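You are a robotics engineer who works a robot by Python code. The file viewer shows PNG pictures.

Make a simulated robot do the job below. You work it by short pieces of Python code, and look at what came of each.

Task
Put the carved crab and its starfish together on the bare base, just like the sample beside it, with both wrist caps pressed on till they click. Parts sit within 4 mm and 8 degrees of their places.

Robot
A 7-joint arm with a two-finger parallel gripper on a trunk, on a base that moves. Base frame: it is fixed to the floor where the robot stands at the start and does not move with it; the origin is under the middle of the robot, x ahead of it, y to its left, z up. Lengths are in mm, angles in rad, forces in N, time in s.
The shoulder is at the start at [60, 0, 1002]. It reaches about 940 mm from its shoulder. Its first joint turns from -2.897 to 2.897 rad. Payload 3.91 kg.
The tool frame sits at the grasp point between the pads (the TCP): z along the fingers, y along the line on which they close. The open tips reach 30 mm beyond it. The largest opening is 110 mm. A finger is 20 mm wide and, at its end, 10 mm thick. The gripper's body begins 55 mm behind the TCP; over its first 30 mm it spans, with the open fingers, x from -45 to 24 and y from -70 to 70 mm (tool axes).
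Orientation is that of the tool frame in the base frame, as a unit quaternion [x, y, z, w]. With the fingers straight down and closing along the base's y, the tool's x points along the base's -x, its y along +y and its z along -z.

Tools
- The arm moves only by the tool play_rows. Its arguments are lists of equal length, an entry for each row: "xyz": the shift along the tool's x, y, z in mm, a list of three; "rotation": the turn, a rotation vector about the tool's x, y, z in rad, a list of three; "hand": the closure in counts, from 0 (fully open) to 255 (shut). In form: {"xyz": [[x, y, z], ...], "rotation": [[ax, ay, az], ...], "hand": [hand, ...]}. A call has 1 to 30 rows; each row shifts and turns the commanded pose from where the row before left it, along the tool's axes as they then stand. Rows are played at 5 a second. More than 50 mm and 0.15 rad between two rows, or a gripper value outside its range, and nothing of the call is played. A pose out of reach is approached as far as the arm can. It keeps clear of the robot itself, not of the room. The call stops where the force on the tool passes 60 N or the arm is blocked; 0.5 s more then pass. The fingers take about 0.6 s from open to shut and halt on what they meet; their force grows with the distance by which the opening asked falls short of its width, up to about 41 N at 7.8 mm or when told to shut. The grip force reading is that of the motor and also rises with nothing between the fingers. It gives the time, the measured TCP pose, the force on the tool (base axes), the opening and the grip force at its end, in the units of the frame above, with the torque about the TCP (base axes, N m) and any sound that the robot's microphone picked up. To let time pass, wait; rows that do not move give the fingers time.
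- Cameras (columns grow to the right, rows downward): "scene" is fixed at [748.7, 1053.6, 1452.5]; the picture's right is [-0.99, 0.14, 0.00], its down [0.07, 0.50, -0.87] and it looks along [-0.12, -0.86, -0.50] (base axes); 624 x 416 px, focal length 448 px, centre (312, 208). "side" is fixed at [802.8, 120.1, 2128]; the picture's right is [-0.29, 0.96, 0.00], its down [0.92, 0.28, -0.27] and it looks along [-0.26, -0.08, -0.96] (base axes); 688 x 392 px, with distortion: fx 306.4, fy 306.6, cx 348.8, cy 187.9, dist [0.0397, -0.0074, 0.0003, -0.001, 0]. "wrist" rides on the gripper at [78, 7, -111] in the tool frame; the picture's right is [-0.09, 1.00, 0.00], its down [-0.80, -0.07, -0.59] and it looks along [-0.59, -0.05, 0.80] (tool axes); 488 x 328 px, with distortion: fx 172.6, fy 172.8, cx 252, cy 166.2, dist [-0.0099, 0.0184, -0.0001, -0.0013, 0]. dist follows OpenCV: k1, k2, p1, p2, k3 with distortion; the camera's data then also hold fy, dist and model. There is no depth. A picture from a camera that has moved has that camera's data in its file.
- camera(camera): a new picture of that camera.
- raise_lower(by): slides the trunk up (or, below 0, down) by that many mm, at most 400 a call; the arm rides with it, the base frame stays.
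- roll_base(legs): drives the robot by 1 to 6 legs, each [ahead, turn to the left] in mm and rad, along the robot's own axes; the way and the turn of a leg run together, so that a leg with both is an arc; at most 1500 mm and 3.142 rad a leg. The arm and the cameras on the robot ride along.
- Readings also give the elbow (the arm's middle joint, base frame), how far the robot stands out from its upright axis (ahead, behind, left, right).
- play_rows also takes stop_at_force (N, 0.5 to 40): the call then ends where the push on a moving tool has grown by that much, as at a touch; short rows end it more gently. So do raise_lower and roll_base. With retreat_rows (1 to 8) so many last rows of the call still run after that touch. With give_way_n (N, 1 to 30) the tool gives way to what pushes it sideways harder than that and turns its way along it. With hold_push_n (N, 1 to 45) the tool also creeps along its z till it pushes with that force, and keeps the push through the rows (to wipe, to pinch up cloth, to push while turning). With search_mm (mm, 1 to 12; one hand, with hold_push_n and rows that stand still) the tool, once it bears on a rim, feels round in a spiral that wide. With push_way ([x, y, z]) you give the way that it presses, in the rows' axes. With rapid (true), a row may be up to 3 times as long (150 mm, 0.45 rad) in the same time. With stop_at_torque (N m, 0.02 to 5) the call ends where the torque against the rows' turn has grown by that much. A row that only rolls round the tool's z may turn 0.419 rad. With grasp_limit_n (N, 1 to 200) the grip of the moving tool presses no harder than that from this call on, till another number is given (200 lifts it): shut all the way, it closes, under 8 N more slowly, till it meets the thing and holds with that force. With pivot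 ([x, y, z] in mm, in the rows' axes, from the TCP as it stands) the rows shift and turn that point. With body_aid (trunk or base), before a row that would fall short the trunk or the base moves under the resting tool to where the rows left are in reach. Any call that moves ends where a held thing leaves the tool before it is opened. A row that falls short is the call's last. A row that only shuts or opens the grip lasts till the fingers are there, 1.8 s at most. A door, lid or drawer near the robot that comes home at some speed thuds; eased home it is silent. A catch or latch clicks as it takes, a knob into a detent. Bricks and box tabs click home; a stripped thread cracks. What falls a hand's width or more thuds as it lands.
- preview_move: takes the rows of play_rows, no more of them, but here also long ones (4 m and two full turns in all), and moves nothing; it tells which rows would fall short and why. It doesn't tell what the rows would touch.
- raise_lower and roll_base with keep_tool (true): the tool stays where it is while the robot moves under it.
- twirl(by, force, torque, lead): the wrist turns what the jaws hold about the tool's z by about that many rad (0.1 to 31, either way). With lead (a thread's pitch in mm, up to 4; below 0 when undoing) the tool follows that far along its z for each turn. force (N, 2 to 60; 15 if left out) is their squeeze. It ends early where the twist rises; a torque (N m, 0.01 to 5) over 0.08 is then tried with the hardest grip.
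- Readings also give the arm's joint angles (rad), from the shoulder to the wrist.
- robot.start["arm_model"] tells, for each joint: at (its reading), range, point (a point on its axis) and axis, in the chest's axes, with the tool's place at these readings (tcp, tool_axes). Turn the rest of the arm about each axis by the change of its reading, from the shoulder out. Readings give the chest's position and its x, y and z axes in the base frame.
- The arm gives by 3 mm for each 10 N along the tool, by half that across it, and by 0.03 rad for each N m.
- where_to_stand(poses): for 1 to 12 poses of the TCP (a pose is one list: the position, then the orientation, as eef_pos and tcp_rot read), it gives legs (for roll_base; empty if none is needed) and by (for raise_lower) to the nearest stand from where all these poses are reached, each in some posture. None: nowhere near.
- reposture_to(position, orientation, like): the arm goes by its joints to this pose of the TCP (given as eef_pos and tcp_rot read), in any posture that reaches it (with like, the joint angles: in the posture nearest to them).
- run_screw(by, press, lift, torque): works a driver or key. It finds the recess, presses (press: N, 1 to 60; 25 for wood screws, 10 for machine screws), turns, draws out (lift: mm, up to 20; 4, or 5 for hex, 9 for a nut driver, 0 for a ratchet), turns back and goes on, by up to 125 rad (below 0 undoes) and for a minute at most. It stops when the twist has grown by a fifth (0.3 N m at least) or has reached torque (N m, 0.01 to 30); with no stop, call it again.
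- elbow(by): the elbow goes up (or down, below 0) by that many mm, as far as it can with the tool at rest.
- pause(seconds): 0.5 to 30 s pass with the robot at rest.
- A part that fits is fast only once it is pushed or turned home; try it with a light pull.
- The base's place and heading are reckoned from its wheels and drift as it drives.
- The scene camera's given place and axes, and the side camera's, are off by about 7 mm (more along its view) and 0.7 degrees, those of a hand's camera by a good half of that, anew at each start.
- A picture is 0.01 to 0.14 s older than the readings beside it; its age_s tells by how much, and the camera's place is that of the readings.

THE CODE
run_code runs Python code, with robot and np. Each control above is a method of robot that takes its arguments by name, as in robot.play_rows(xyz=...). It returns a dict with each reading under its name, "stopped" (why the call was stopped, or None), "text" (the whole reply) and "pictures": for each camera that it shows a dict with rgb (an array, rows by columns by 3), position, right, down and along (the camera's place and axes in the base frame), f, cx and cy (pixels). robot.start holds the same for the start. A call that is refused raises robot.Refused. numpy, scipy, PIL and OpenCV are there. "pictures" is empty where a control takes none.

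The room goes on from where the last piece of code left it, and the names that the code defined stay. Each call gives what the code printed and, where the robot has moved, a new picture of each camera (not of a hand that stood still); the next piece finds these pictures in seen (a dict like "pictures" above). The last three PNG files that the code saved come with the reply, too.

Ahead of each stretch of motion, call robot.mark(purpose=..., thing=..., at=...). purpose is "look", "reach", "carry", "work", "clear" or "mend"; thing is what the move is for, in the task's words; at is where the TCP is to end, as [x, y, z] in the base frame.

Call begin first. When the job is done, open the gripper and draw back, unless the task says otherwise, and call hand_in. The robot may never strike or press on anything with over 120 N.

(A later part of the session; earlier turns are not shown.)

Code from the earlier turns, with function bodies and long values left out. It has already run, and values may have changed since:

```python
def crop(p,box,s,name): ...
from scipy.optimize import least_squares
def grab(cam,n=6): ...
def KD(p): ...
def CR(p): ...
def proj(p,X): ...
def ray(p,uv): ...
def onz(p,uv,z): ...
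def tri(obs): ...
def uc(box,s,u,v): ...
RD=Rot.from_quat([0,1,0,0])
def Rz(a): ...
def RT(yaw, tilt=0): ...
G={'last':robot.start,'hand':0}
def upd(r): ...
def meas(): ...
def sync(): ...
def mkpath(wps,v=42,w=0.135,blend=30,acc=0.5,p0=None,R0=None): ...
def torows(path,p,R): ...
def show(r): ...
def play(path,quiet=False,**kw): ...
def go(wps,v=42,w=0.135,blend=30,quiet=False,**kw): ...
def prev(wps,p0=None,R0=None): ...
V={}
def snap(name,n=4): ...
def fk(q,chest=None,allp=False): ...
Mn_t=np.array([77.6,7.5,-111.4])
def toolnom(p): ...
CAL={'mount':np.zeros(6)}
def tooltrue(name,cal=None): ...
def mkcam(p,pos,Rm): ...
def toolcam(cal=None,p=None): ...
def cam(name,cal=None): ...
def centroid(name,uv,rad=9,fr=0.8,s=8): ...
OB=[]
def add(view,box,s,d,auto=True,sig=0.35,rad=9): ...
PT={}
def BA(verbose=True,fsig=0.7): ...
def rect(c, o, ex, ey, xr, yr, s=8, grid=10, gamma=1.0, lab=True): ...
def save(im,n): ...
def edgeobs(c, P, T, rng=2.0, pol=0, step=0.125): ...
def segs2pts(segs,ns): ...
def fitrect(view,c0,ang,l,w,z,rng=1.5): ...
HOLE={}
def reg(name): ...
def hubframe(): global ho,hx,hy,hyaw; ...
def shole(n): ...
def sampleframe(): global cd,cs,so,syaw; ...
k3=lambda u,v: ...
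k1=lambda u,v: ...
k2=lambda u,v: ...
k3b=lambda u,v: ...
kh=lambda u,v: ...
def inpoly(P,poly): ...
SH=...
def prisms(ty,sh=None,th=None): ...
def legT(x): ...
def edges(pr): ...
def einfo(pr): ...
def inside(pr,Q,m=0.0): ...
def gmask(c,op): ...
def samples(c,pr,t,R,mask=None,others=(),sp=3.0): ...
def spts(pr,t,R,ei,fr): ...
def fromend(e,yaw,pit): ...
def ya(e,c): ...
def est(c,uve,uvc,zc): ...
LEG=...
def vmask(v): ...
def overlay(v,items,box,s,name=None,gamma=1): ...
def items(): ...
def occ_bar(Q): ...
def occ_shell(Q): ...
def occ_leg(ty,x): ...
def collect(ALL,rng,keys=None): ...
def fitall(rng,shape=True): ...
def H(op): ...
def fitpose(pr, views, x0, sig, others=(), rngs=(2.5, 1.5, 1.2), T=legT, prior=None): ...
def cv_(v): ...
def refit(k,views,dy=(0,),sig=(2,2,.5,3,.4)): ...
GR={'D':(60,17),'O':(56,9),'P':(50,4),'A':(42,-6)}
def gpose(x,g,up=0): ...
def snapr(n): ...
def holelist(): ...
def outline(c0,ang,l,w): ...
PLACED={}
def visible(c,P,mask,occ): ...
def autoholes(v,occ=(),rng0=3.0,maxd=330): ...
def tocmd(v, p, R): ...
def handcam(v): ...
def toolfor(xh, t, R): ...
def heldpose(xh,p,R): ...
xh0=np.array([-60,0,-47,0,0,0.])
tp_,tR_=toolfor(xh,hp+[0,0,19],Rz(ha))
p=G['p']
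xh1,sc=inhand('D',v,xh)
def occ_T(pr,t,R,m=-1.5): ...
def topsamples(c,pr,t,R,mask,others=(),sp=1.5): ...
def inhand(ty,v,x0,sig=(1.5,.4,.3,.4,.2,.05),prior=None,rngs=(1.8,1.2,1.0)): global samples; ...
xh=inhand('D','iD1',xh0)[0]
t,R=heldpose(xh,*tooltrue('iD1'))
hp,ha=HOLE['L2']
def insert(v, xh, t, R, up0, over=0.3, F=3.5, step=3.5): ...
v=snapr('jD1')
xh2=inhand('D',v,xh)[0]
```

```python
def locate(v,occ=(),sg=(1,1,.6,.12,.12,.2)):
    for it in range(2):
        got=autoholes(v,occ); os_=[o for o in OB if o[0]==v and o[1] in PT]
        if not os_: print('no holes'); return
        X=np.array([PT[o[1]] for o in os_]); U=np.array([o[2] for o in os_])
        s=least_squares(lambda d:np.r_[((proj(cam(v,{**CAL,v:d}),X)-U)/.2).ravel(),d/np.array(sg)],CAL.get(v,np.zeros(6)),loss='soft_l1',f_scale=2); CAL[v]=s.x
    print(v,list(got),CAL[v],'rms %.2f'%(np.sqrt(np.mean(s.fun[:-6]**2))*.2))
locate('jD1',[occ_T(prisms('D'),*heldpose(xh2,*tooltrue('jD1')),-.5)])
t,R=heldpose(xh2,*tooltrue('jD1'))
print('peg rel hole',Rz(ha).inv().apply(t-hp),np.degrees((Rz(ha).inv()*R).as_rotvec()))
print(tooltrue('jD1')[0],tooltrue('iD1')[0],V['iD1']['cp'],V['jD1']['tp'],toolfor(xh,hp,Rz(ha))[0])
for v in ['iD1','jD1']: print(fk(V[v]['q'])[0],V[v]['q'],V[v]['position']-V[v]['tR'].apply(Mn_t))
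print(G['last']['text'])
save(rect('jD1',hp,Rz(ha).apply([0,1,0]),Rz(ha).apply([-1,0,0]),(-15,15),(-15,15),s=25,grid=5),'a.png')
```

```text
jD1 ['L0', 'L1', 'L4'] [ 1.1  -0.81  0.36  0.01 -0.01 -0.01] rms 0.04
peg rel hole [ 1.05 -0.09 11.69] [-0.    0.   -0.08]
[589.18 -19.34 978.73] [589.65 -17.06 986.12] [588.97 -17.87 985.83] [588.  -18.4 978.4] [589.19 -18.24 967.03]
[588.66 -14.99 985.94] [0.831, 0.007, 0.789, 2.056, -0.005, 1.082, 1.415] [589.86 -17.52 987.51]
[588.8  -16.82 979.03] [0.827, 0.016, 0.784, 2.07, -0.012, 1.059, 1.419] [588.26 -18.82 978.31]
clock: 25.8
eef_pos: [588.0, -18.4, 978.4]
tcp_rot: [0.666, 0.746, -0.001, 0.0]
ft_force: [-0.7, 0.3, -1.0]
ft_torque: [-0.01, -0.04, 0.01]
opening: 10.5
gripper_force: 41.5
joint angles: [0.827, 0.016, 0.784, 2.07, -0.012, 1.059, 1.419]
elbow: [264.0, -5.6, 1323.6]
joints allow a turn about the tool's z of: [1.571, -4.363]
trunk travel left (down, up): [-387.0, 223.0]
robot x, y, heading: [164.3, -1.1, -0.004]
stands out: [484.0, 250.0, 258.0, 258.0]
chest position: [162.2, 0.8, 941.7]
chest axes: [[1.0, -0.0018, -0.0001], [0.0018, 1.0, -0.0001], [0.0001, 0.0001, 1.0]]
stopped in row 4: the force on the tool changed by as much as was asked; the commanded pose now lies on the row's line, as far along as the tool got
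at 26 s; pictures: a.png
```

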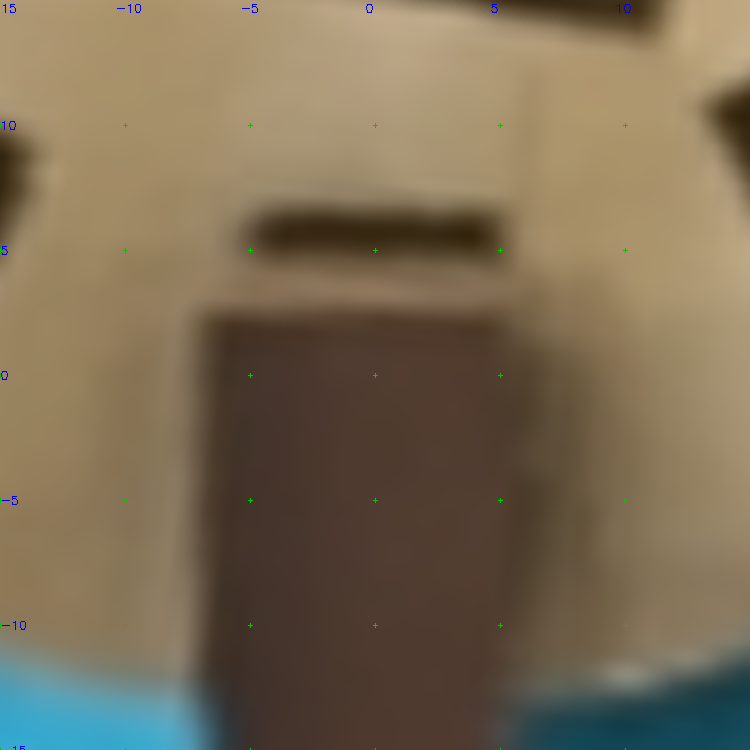

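```python
import re
def play(path,quiet=False,**kw):
    k=int(np.ceil(len(path)/30)); m=int(np.ceil(len(path)/k))
    for i in range(0,len(path),m):
        part=path[i:i+m]; prevp=(G['p'],G['R'],G['hand'])
        r=upd(robot.play_rows(**torows(part,G['p'],G['R']),**kw))
        G['p'],G['R'],G['hand']=part[-1]
        if r['stopped']:
            mm=re.search(r'row (\d+)',r['stopped'])
            if mm and "row's line" in r['stopped']:
                j=int(mm.group(1))-1; b=part[j]; a=part[j-1] if j>0 else prevp; d=b[0]-a[0]
                f=((meas()[0]-a[0])@d)/(d@d+1e-9); G['p']=a[0]+f*d; G['R']=b[1]; G['hand']=b[2]
            else: sync()
            show(r); return r
    if not quiet: show(r)
    return r
def show(r):
    p,R=meas(); e=(R*G['R'].inv()).as_rotvec()
    print('t',r['clock'],'pos',p,'err',p-G['p'],'rerr',np.degrees(e),'F',r['ft_force'],'T',r['ft_torque'],'open',r['opening'],'gf',r['gripper_force'],'stop',r['stopped'] and r['stopped'][:90])
    extra=[l for l in r['text'].split('\n') if l.split(':')[0] not in ('clock','eef_pos','tcp_rot','ft_force','ft_torque','opening','gripper_force','joint angles','elbow','trunk travel left (down, up)','robot x, y, heading','stands out','chest position','chest axes',"joints allow a turn about the tool's z of") and l!=r['stopped']]
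    if extra: print('   ',extra)
cp,cR=tocmd('iD1',*toolfor(xh,hp,Rz(ha)))
G['p']=np.r_[cp[:2],978.4]; G['R']=cR; V['jD1']['cp']=G['p'].copy(); V['jD1']['cR']=cR
r=insert('jD1',xh2,hp,Rz(ha),12,step=3)
v=snapr('kD1'); xh3=inhand('D',v,xh)[0]; print(xh3)
locate(v,[occ_T(prisms('D'),*heldpose(xh3,*tooltrue(v)),-.5)]); t,R=heldpose(xh3,*tooltrue(v))
print('peg rel hole',Rz(ha).inv().apply(t-hp),np.degrees((Rz(ha).inv()*R).as_rotvec()),tooltrue(v)[0]-G['p'])
```

```text
t 27.1 pos [590.5 -18.4 966.8] err [ 1.93 -0.41  0.38] rerr [ 0.01  0.17 -0.09] F [-0.2, 0.4, -0.1] T [-0.01, 0.01, 0.03] open 10.5 gf 40.9 stop None
left to seat [ 1.93 -0.41  0.08]
[-60.    -0.13 -47.04  -0.08  -0.01   0.  ]
kD1 ['L0', 'L1', 'L4'] [-0.26 -0.03  0.79  0.04  0.01 -0.02] rms 0.07
peg rel hole [-0.03  0.09  0.24] [-0.04 -0.   -0.01] [ 0.77 -0.23  0.87]
at 27 s; pictures: scene, wrist, side
```

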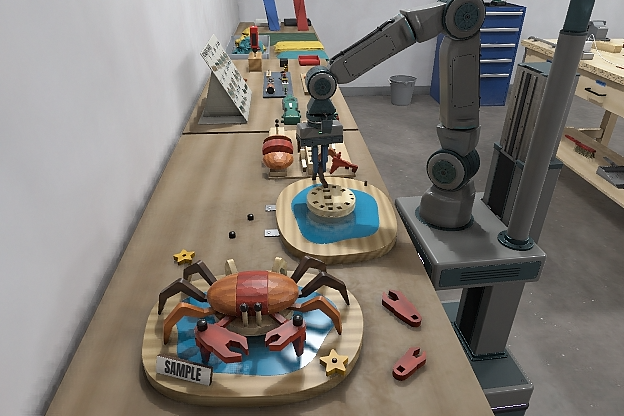

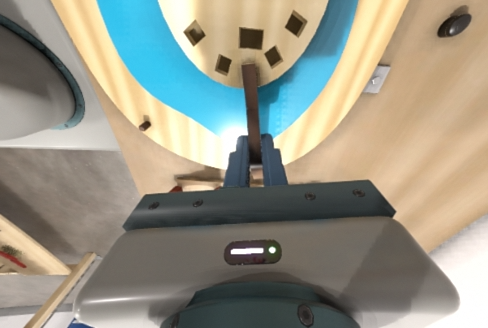

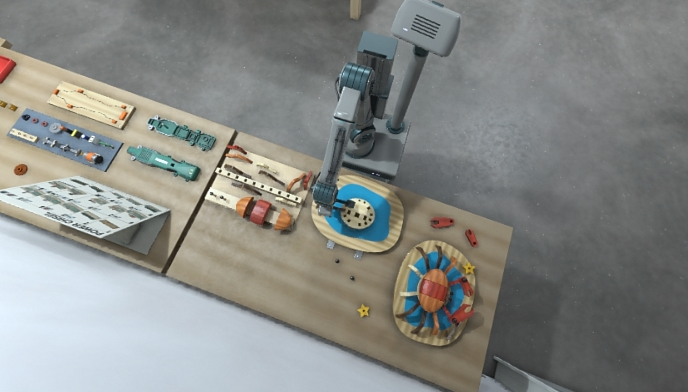

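```python
def release(op=21,thing='leg'):
    robot.mark(purpose='clear',thing=thing,at=(G['p']+[0,0,45]).tolist())
    play([(G['p'],G['R'],H(op))],quiet=True)
def approach(k,thing,via=(),op=21,g=None,up=None,zc=1020):
    g=GR[k[0]] if g is None else g
    top=SH[k[0]][:,1].max() if k[0]!='A' else 14
    up=top-g[1]+9 if up is None else up
    gp,gR=gpose(LEG[k],g,up); p=G['p']
    robot.mark(purpose='reach',thing=thing,at=gpose(LEG[k],g)[0].tolist())
    above=gpose(LEG[k],g,up+35)[0]
    go([([p[0],p[1],max(zc,p[2]+45)],G['R'],H(op))]+list(via)+[(above,gR,H(op)),(gp,gR,H(op))],blend=[18]+[60]*len(via)+[25])
    v=snapr('g'+k); x,sc=refit(k,[v],dy=(-1,0,1),sig=(2,2,.3,2,.2)); print(k,LEG[k],'->',x,round(sc,2))
    overlay(v,[(prisms(k[0]),*legT(x))],(190,20,330,180),6,'a.png')
    return x
PLACED['D1']=np.r_[hp,ha,0]
for k in LEG: LEG[k]=LEG[k]+[0,-.3,.25,0,0]
release(21,'dark leg')
x=approach('D2','dark leg')
```

```text
t 30.1 pos [ 535.1 -280.3  969.7] err [ 0.44  0.09 -1.25] rerr [-0.1   0.06 -0.1 ] F [-0.5, -0.2, -0.2] T [0.0, -0.01, 0.0] open 20.5 gf 0.0 stop None
D2 [ 542.01 -239.53  878.57 -100.19   12.12] -> [ 540.97 -239.6   878.55 -100.49   11.95] 0.83
at 30 s; pictures: scene, wrist, side, a.png
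```

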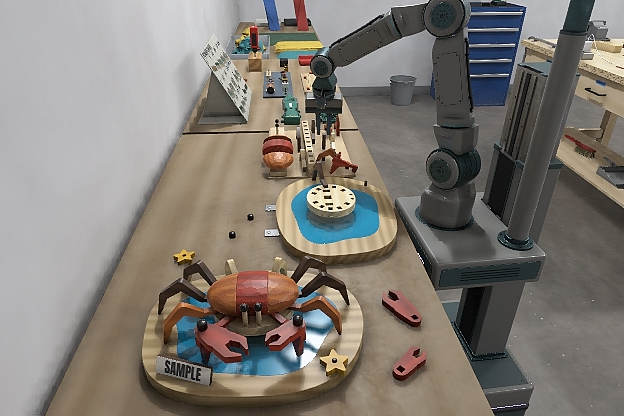

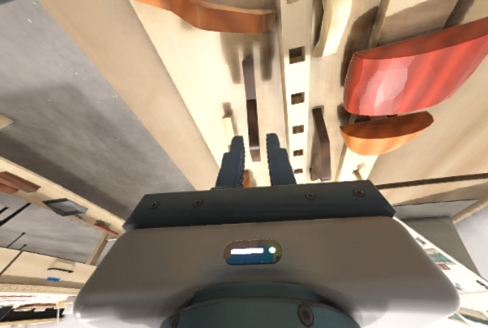

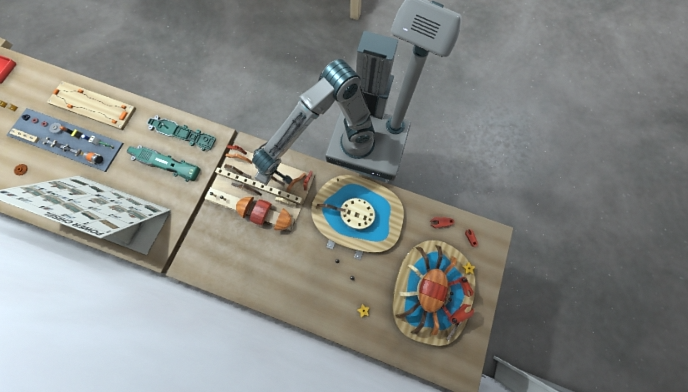

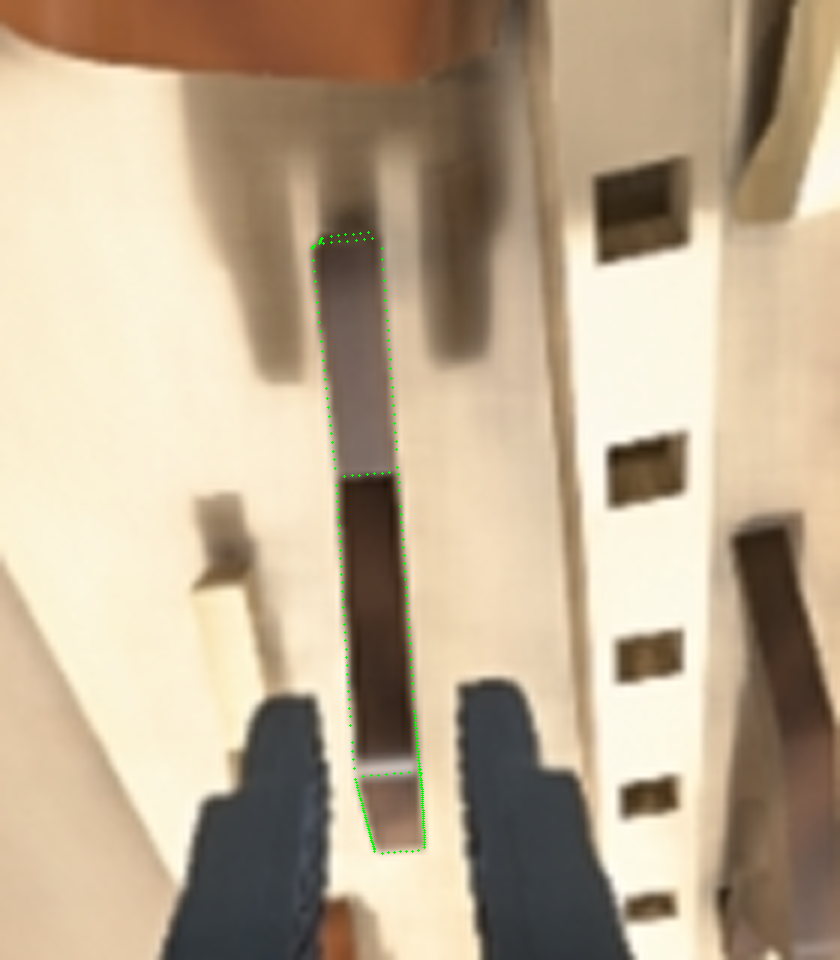

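```python
def grasp(k,x,g=None):
    g=GR[k[0]] if g is None else g
    cp,cR=tocmd('g'+k,*gpose(x,g))
    path=mkpath([(cp,cR)],v=20)+[(cp,cR,255)]
    play(path)
    v=snapr('h'+k); xh,sc=inhand(k[0],v,[-g[0],0,-g[1]-30,0,0,0]); print('inhand',xh,round(sc,2))
    LEG.pop(k); return xh
def look(k,v,xh,hole,pic='a.png'):
    ty=k[0]; snapr(v); x1,sc=inhand(ty,v,xh)
    locate(v,[occ_T(prisms(ty),*heldpose(x1,*tooltrue(v)),-.5)]); t,R=heldpose(x1,*tooltrue(v)); hp,ha=HOLE[hole]
    e=Rz(ha).inv().apply(t-hp); print('inhand',x1,round(sc,2),'peg rel hole',e,np.degrees((Rz(ha).inv()*R).as_rotvec()),'true-cmd',tooltrue(v)[0]-G['p'])
    if pic: overlay(v,[(prisms(ty),t,R)]+[outline(*h)[0] for h in holelist().values()],(180,0,330,150),6,pic)
    return x1,e
def carry(k,xh,hole,thing,zc=1068,via=(),lift=None,up=15):
    hp,ha=HOLE[hole]; tp_,tR_=toolfor(xh,hp+[0,0,up],Rz(ha)); tp_=tp_-OFF; p=G['p']
    robot.mark(purpose='carry',thing=thing,at=toolfor(xh,hp,Rz(ha))[0].tolist())
    l=[p[0],p[1],zc] if lift is None else lift
    wps=[(l,G['R'])]+list(via)+[(np.r_[tp_[:2],zc],tR_),(tp_,tR_)]
    go(wps,blend=[30]+[60]*len(via)+[30],v=[35]+[42]*(len(via)+1)+[25])
    return look(k,'i'+k,xh,hole)
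OFF=np.array([.6,0,.5])
def seat(k,xh,e,hole):
    hp,ha=HOLE[hole]; v='i'+k
    if np.linalg.norm(e[:2])>0.55:
        cp,cR=tocmd(v,*toolfor(xh,hp+[0,0,13.3],Rz(ha))); play([(cp,cR,G['hand'])],quiet=True)
        v='j'+k; xh,e=look(k,v,xh,hole,None)
    r=insert(v,xh,hp,Rz(ha),12.2,over=.5,step=3.2)
    xh,e=look(k,'k'+k,xh,hole,'b.png')
    return xh,e
xh=grasp('D2',x)
xh,e=carry('D2',xh,'L3','dark leg',zc=1060)
```

```text
t 31.8 pos [ 532.6 -287.9  938.5] err [1.21 0.13 1.24] rerr [0.09 0.14 0.32] F [0.4, 0.4, 0.9] T [0.0, 0.01, 0.0] open 10.2 gf 41.4 stop None
inhand [-60.36   0.12 -46.98  -0.23   0.01   0.  ] 0.83
t 35.2 pos [636.4   2.5 982.1] err [0.52 1.03 0.63] rerr [-0.16  0.2   0.01] F [0.1, 0.5, 0.0] T [0.01, 0.02, -0.02] open 10.3 gf 41.1 stop None
iD2 ['L1', 'L4', 'sL'] [ 0.04  0.09  0.35  0.01  0.01 -0.  ] rms 0.06
inhand [-60.51   0.11 -47.02  -0.3    0.01   0.  ] 0.77 peg rel hole [-1.2   0.33 15.43] [-0.12  0.02 -0.13] true-cmd [0.32 1.07 0.95]
at 35 s; pictures: scene, wrist, side, a.png
```

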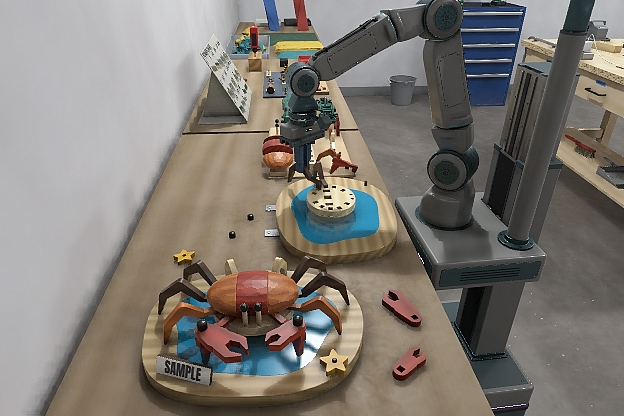

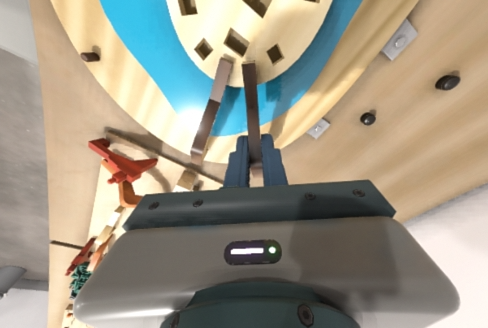

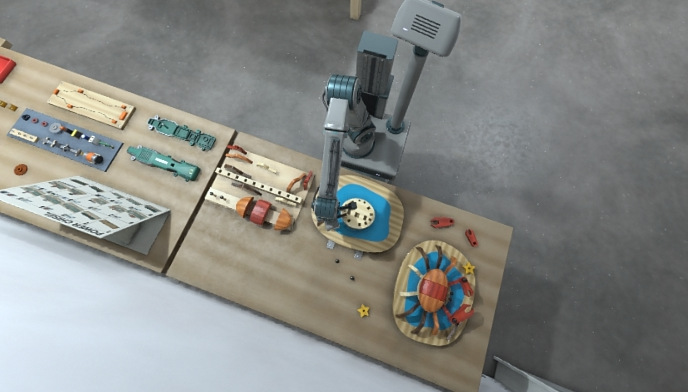

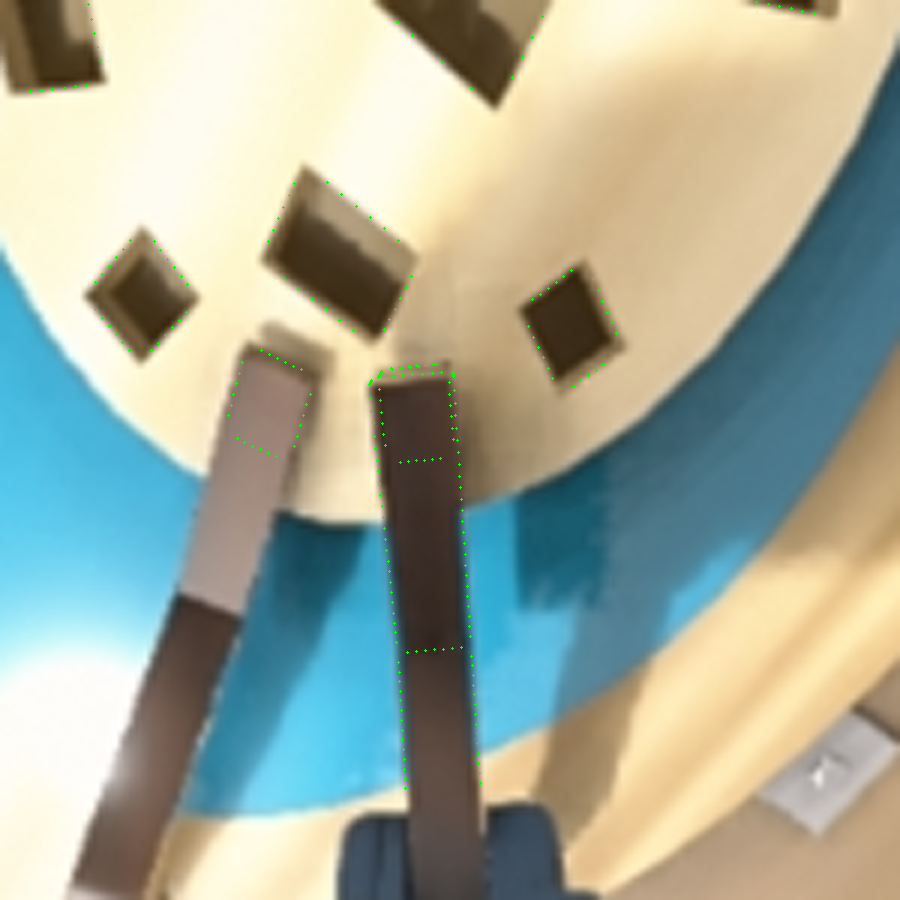

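```python
xh,e=seat('D2',xh,e,'L3')
```

```text
jD2 ['L1', 'L4', 'sL'] [-0.2   0.48 -0.    0.01  0.   -0.07] rms 0.04
inhand [-60.52   0.14 -47.05  -0.36   0.     0.  ] 0.76 peg rel hole [-0.19 -0.64 13.01] [-0.14  0.   -0.19] true-cmd [-0.34  0.83  0.7 ]
t 37.6 pos [637.1   0.4 969.9] err [ 0.1  -0.18  0.  ] rerr [ 0.53  0.26 -0.04] F [-1.7, 2.4, 0.0] T [0.12, -0.02, -0.06] open 10.3 gf 41.1 stop stopped in row 6: the force on the tool changed by as much as was asked; the commanded pos
left to seat [ 0.1  -0.18  3.55]
kD2 ['L1', 'L4', 'sL'] [-0.27  0.22  0.32  0.01  0.02 -0.05] rms 0.07
inhand [-60.48   0.09 -47.08  -0.31  -0.     0.  ] 0.75 peg rel hole [-0.1  -0.28  4.06] [0.32 0.62 0.14] true-cmd [-0.46  0.31  0.59]
at 38 s; pictures: scene, wrist, side, b.png
```

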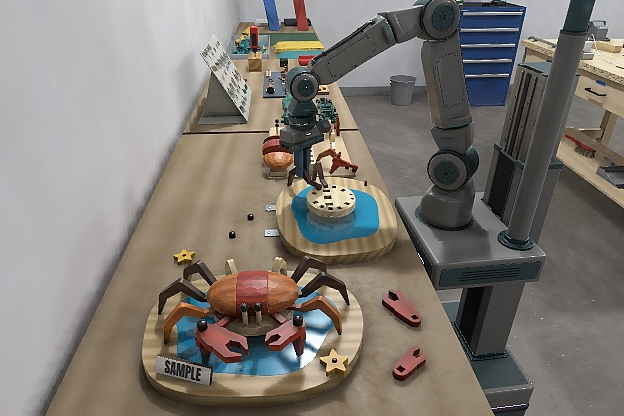

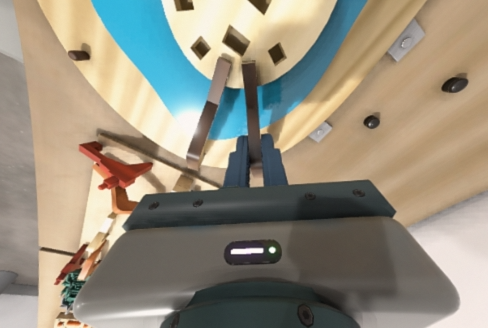

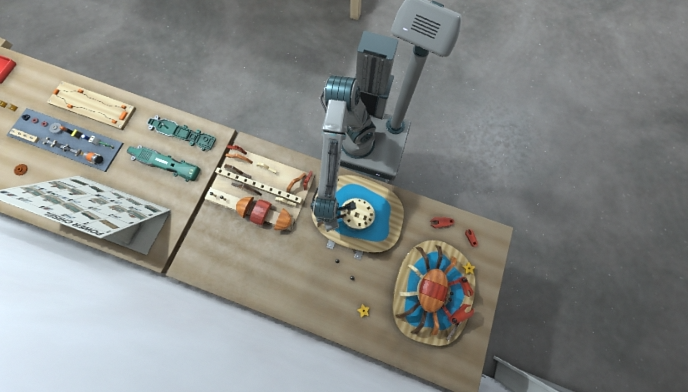

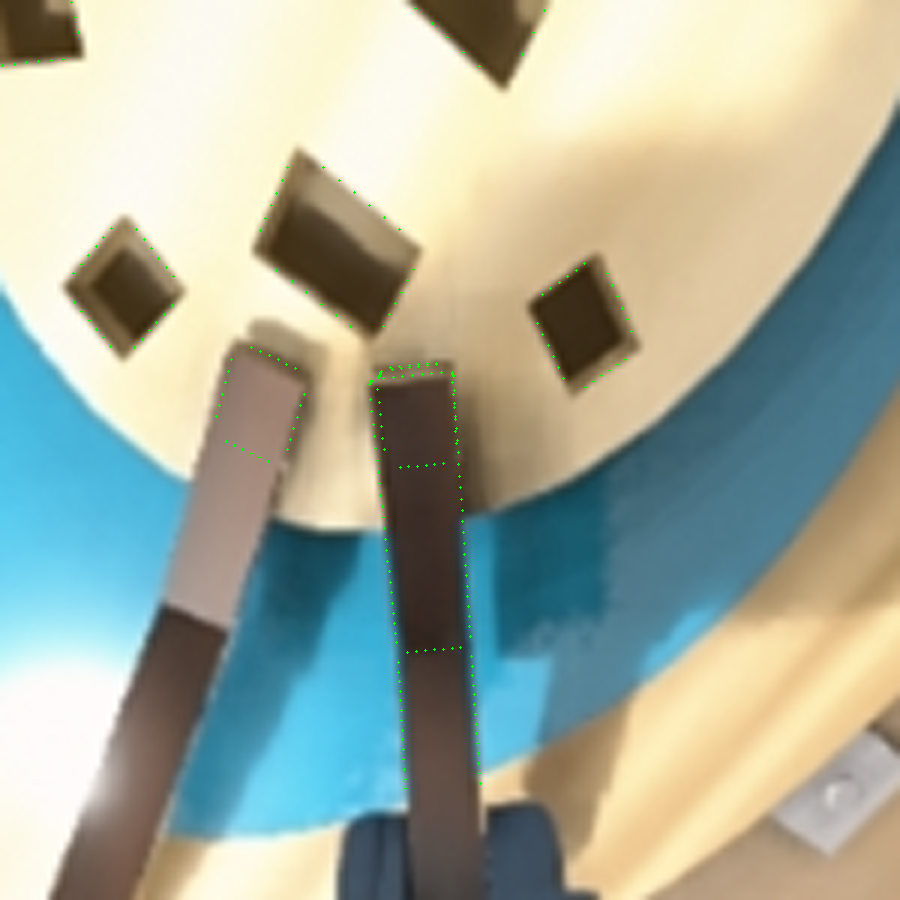

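```python
hp,ha=HOLE['L3']; u=Rz(ha).apply([1,0,0]); p=G['p']-u*0.6
r=play([(p-[0,0,1.0],G['R'],255),(p-[0,0,2.6],G['R'],255),(p-[0,0,4.2],G['R'],255)],stop_at_force=4)
xh,e=look('D2','lD2',xh,'L3',None)
```

```text
t 38.5 pos [636.4   1.8 967.6] err [-0.26  0.73  1.9 ] rerr [0.01 0.01 0.06] F [-2.1, 1.8, 2.2] T [0.03, 0.14, -0.04] open 10.3 gf 41.4 stop None
lD2 ['L1', 'L4', 'sL'] [-0.57 -0.22  0.35  0.01  0.02 -0.1 ] rms 0.09
inhand [-60.52   0.05 -47.12  -0.27  -0.01   0.  ] 0.74 peg rel hole [-0.26 -0.26  0.37] [ 0.29 -0.01  0.2 ] true-cmd [-0.4   0.4   1.81]
at 39 s; pictures: scene, wrist, side
```

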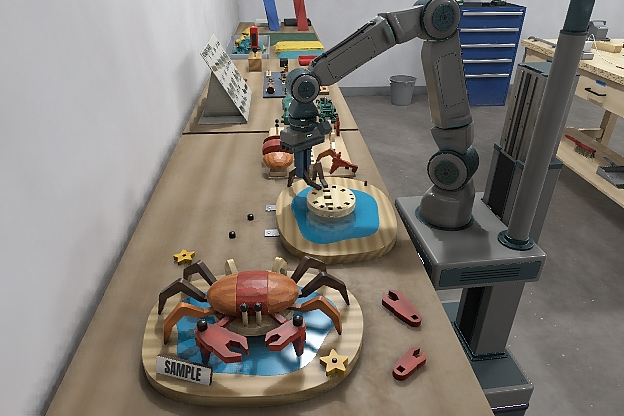

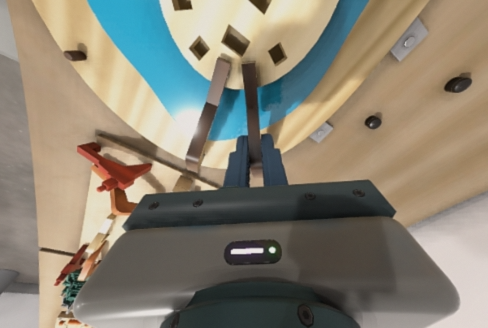

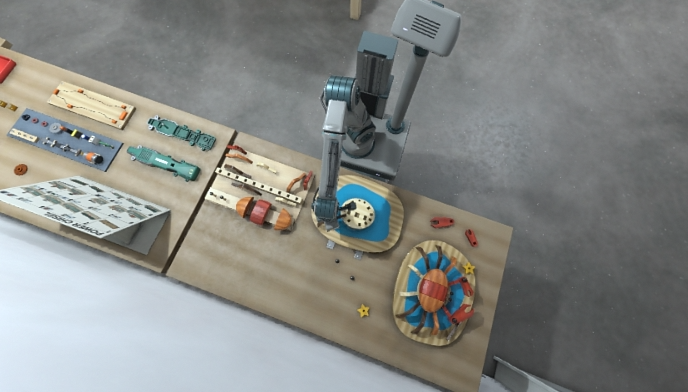

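```python
PLACED['D2']=np.r_[HOLE['L3'][0],HOLE['L3'][1],0]
print(PT['b5'])
GR['D']=(62,20)
release(21,'dark leg')
x=approach('D3','dark leg')
```

```text
[ 578.16 -348.52  903.7 ]
t 42.4 pos [ 548.4 -430.9  971.7] err [ 0.68 -0.66  0.19] rerr [0.08 0.14 0.11] F [0.2, 1.3, 0.4] T [-0.01, -0.02, 0.0] open 20.1 gf 0.1 stop None
D3 [ 552.85 -386.25  879.09  -96.65   11.63] -> [ 552.02 -386.2   879.1   -97.05   11.73] 0.8
at 42 s; pictures: scene, wrist, side, a.png
```

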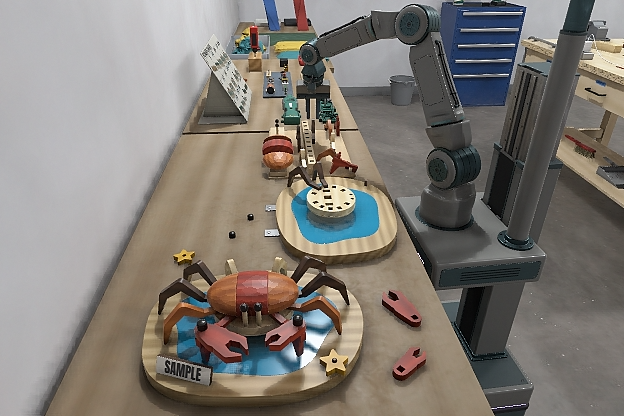

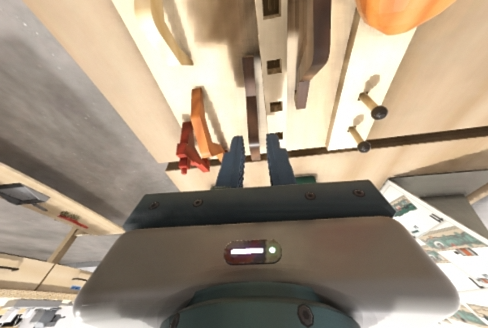

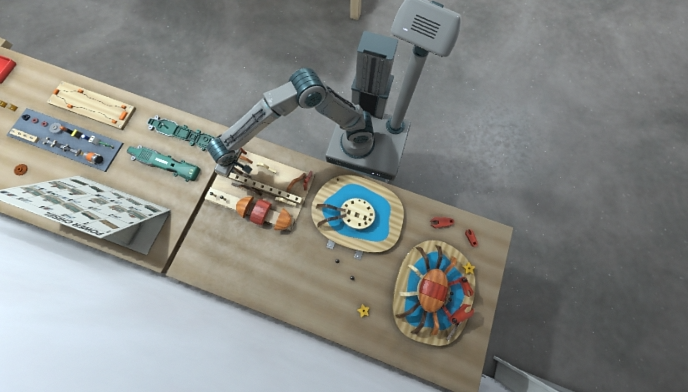

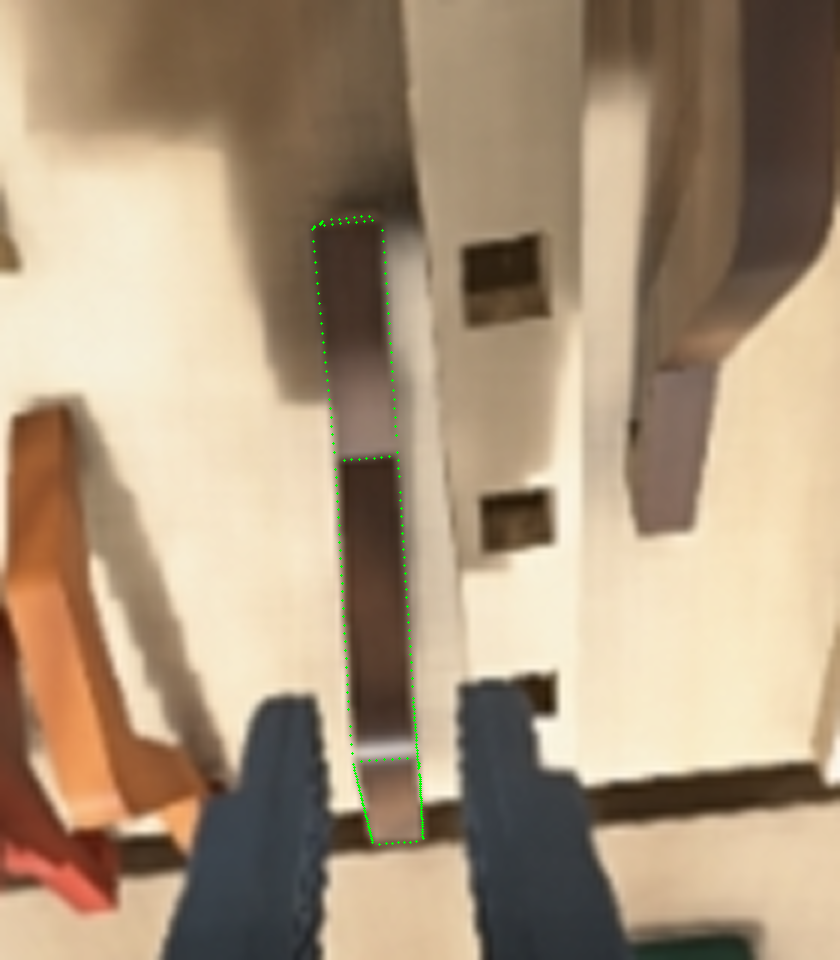

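```python
BIAS=np.array([-.3,0,0])
def seat(k,xh,e,hole):
    hp,ha=HOLE[hole]; v='i'+k; hb=hp+Rz(ha).apply(BIAS)
    if np.linalg.norm((e-BIAS)[:2])>0.55:
        cp,cR=tocmd(v,*toolfor(xh,hb+[0,0,13.5],Rz(ha))); play([(cp,cR,G['hand'])],quiet=True)
        v='j'+k; xh,e=look(k,v,xh,hole,None)
    r=insert(v,xh,hb,Rz(ha),12.2,over=.3,step=3.2,F=5)
    xh,e=look(k,'k'+k,xh,hole,'b.png')
    return xh,e
xh=grasp('D3',x)
xh,e=carry('D3',xh,'R3','dark leg',zc=1072)
```

```text
t 43.8 pos [ 545.5 -435.1  940.6] err [0.43 1.1  0.41] rerr [-0.07  0.3   0.17] F [0.2, -0.6, 0.3] T [0.02, -0.01, 0.01] open 10.3 gf 41.0 stop None
inhand [-61.7   -0.22 -49.98   0.02   0.     0.  ] 0.73
t 49.8 pos [646.8 186.8 986.7] err [-1.01  0.98  2.22] rerr [ 0.31  0.14 -0.04] F [-0.5, -0.2, -0.7] T [0.02, 0.02, -0.02] open 10.3 gf 40.6 stop None
iD3 ['R1', 'R2', 'R4', 'sR'] [-0.86 -0.06 -0.1   0.01  0.02  0.  ] rms 0.08
inhand [-61.77  -0.34 -49.97   0.04   0.     0.  ] 0.82 peg rel hole [-0.75  1.64 16.04] [ 0.32 -0.13  0.01] true-cmd [-1.03  0.37  1.68]
at 50 s; pictures: scene, wrist, side, a.png
```

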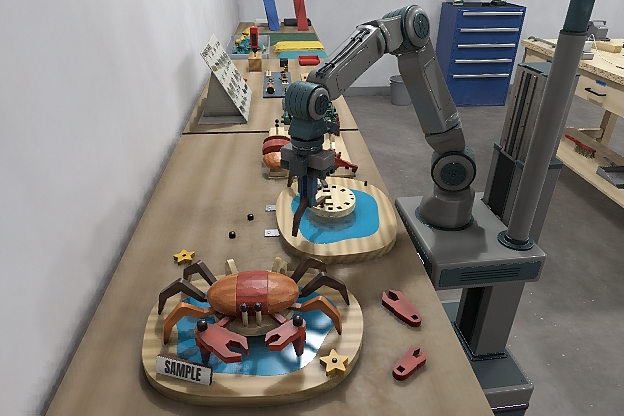

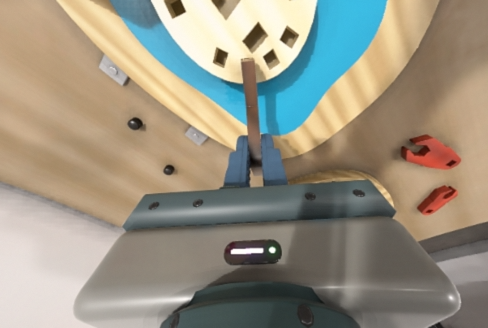

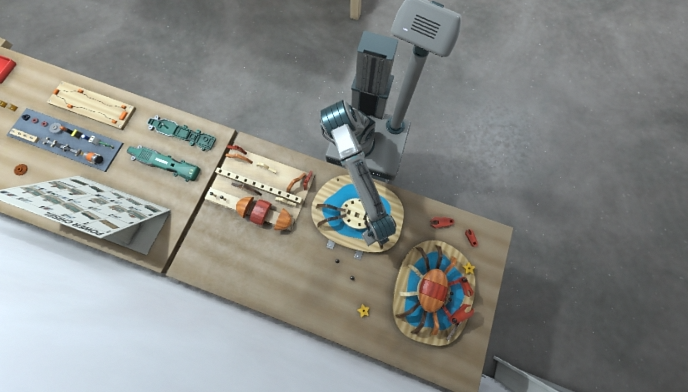

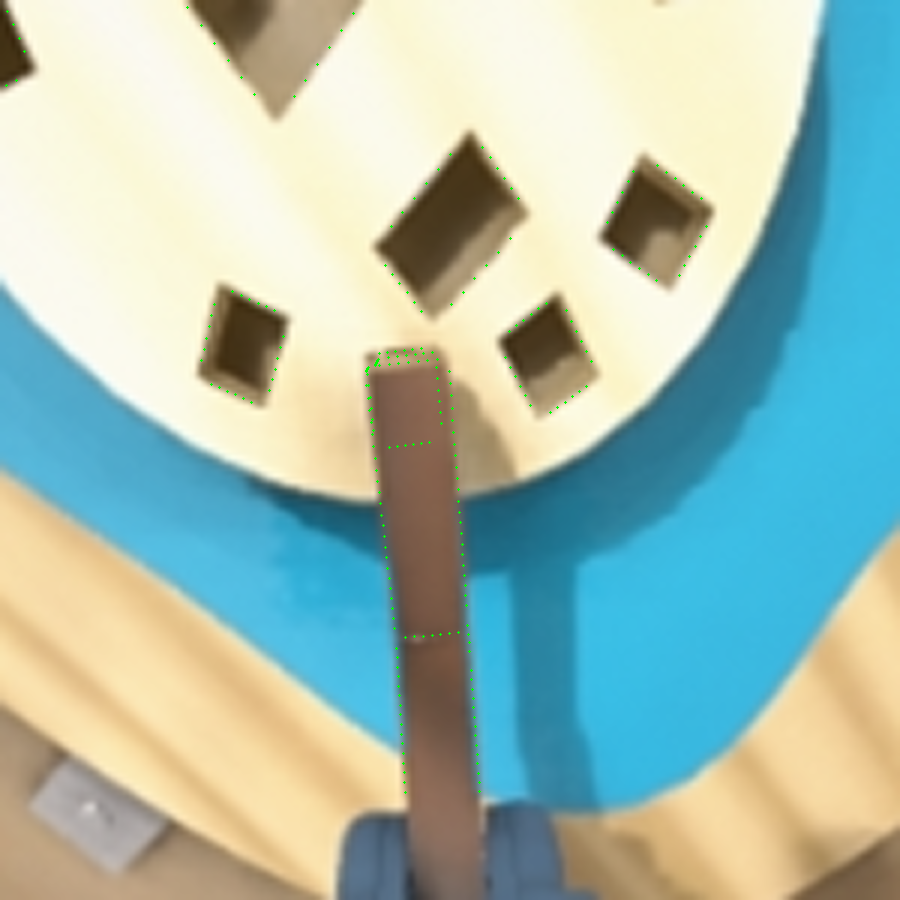

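```python
xh,e=seat('D3',xh,e,'R3')
```

```text
jD3 ['R1', 'R2', 'R4', 'sR'] [-0.8  -0.49  0.03 -0.    0.02  0.08] rms 0.08
inhand [-61.78  -0.29 -49.96  -0.02   0.     0.  ] 0.81 peg rel hole [-0.61 -0.07 13.49] [-0.38  0.02 -0.04] true-cmd [-1.4   0.31  1.64]
t 51.9 pos [649.4 185.  970. ] err [-0.17 -0.42  1.97] rerr [-0.19  0.15 -0.07] F [0.4, -0.1, -0.5] T [0.0, 0.01, -0.03] open 10.3 gf 41.2 stop None
left to seat [-0.17 -0.42  1.67]
kD3 ['R1', 'R2', 'R4', 'sR'] [-1.25  0.05  0.05  0.01  0.02  0.01] rms 0.10
inhand [-63.17  -0.31 -49.91   0.01   0.01   0.  ] 0.76 peg rel hole [-1.84 -0.05 -0.19] [ 0.07  0.34 -0.02] true-cmd [-1.19  0.33  1.31]
at 52 s; pictures: scene, wrist, side, b.png
```

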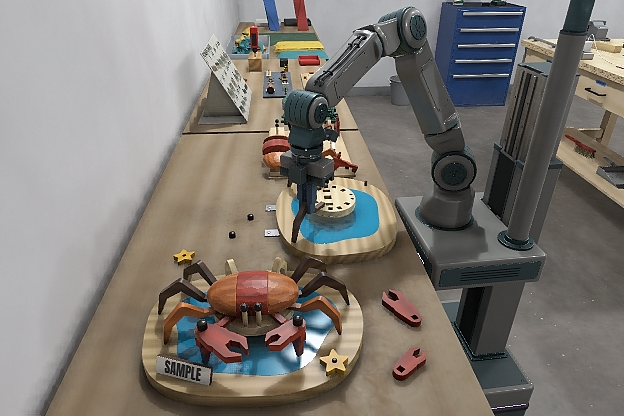

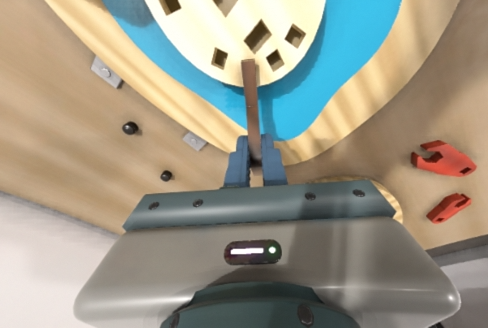

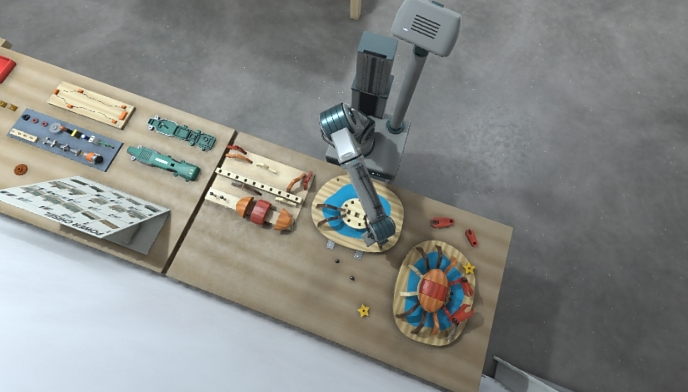

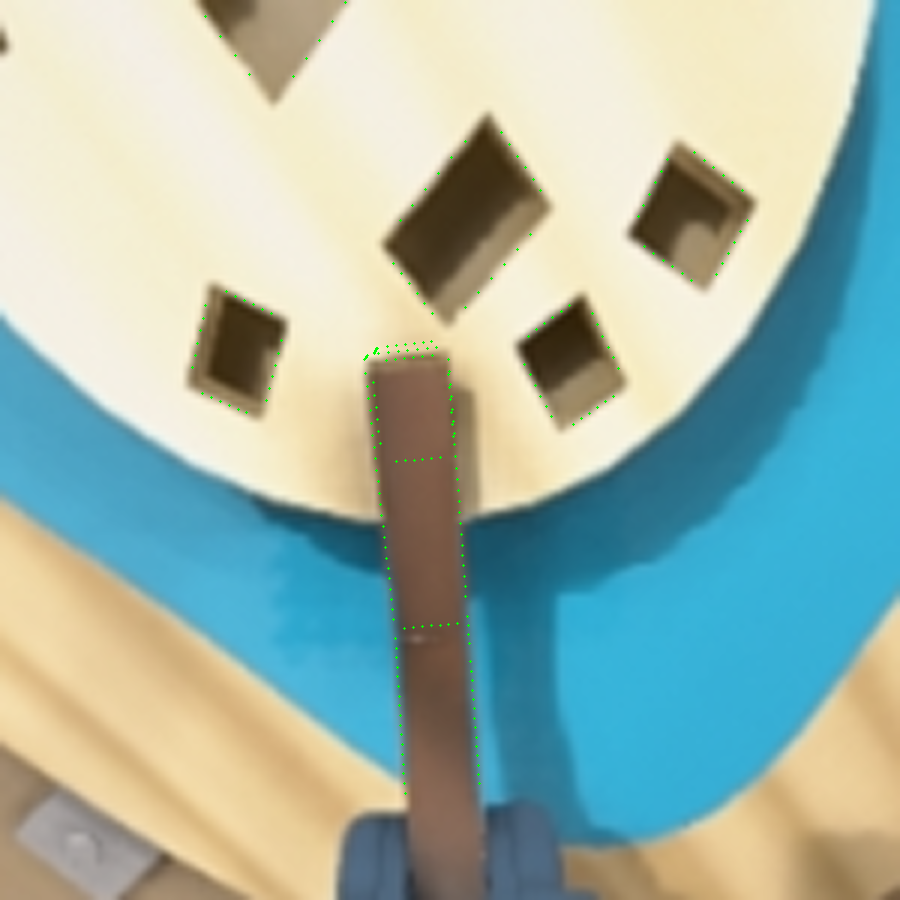

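```python
PLACED['D3']=np.r_[HOLE['R3'][0],HOLE['R3'][1],0]
for v in ['gD2','hD2','gD3','hD3']: locate(v,[occ_leg('D',np.r_[541,-239.6,878.5,-100.4,12])] if 'D2' in v else [occ_leg('D',np.r_[552,-386.2,879,-97,11.7])])
crop(V['gD2'],(290,0,488,200),5,'a.png'); crop(V['r2'],(230,95,430,190),7,'b.png')
a=rect('side',[0,0,905],[0,1,0],[-1,0,0],(-530,-130),(-760,-570),s=3.5,grid=20); save(a,'c.png')
```

```text
gD2 ['b2', 'b3', 'b4'] [ 0.75 -0.39 -0.25  0.01 -0.01 -0.02] rms 0.06
hD2 ['b2', 'b3', 'b4', 'b5'] [ 0.61 -0.76 -0.28  0.01  0.   -0.03] rms 0.04
gD3 ['b7'] [ 0.69 -0.41  0.09 -0.01 -0.01 -0.01] rms 0.02
hD3 ['b6', 'b7'] [ 0.92 -0.21 -0.02 -0.   -0.01  0.04] rms 0.06
at 52 s; pictures: a.png, b.png, c.png
```

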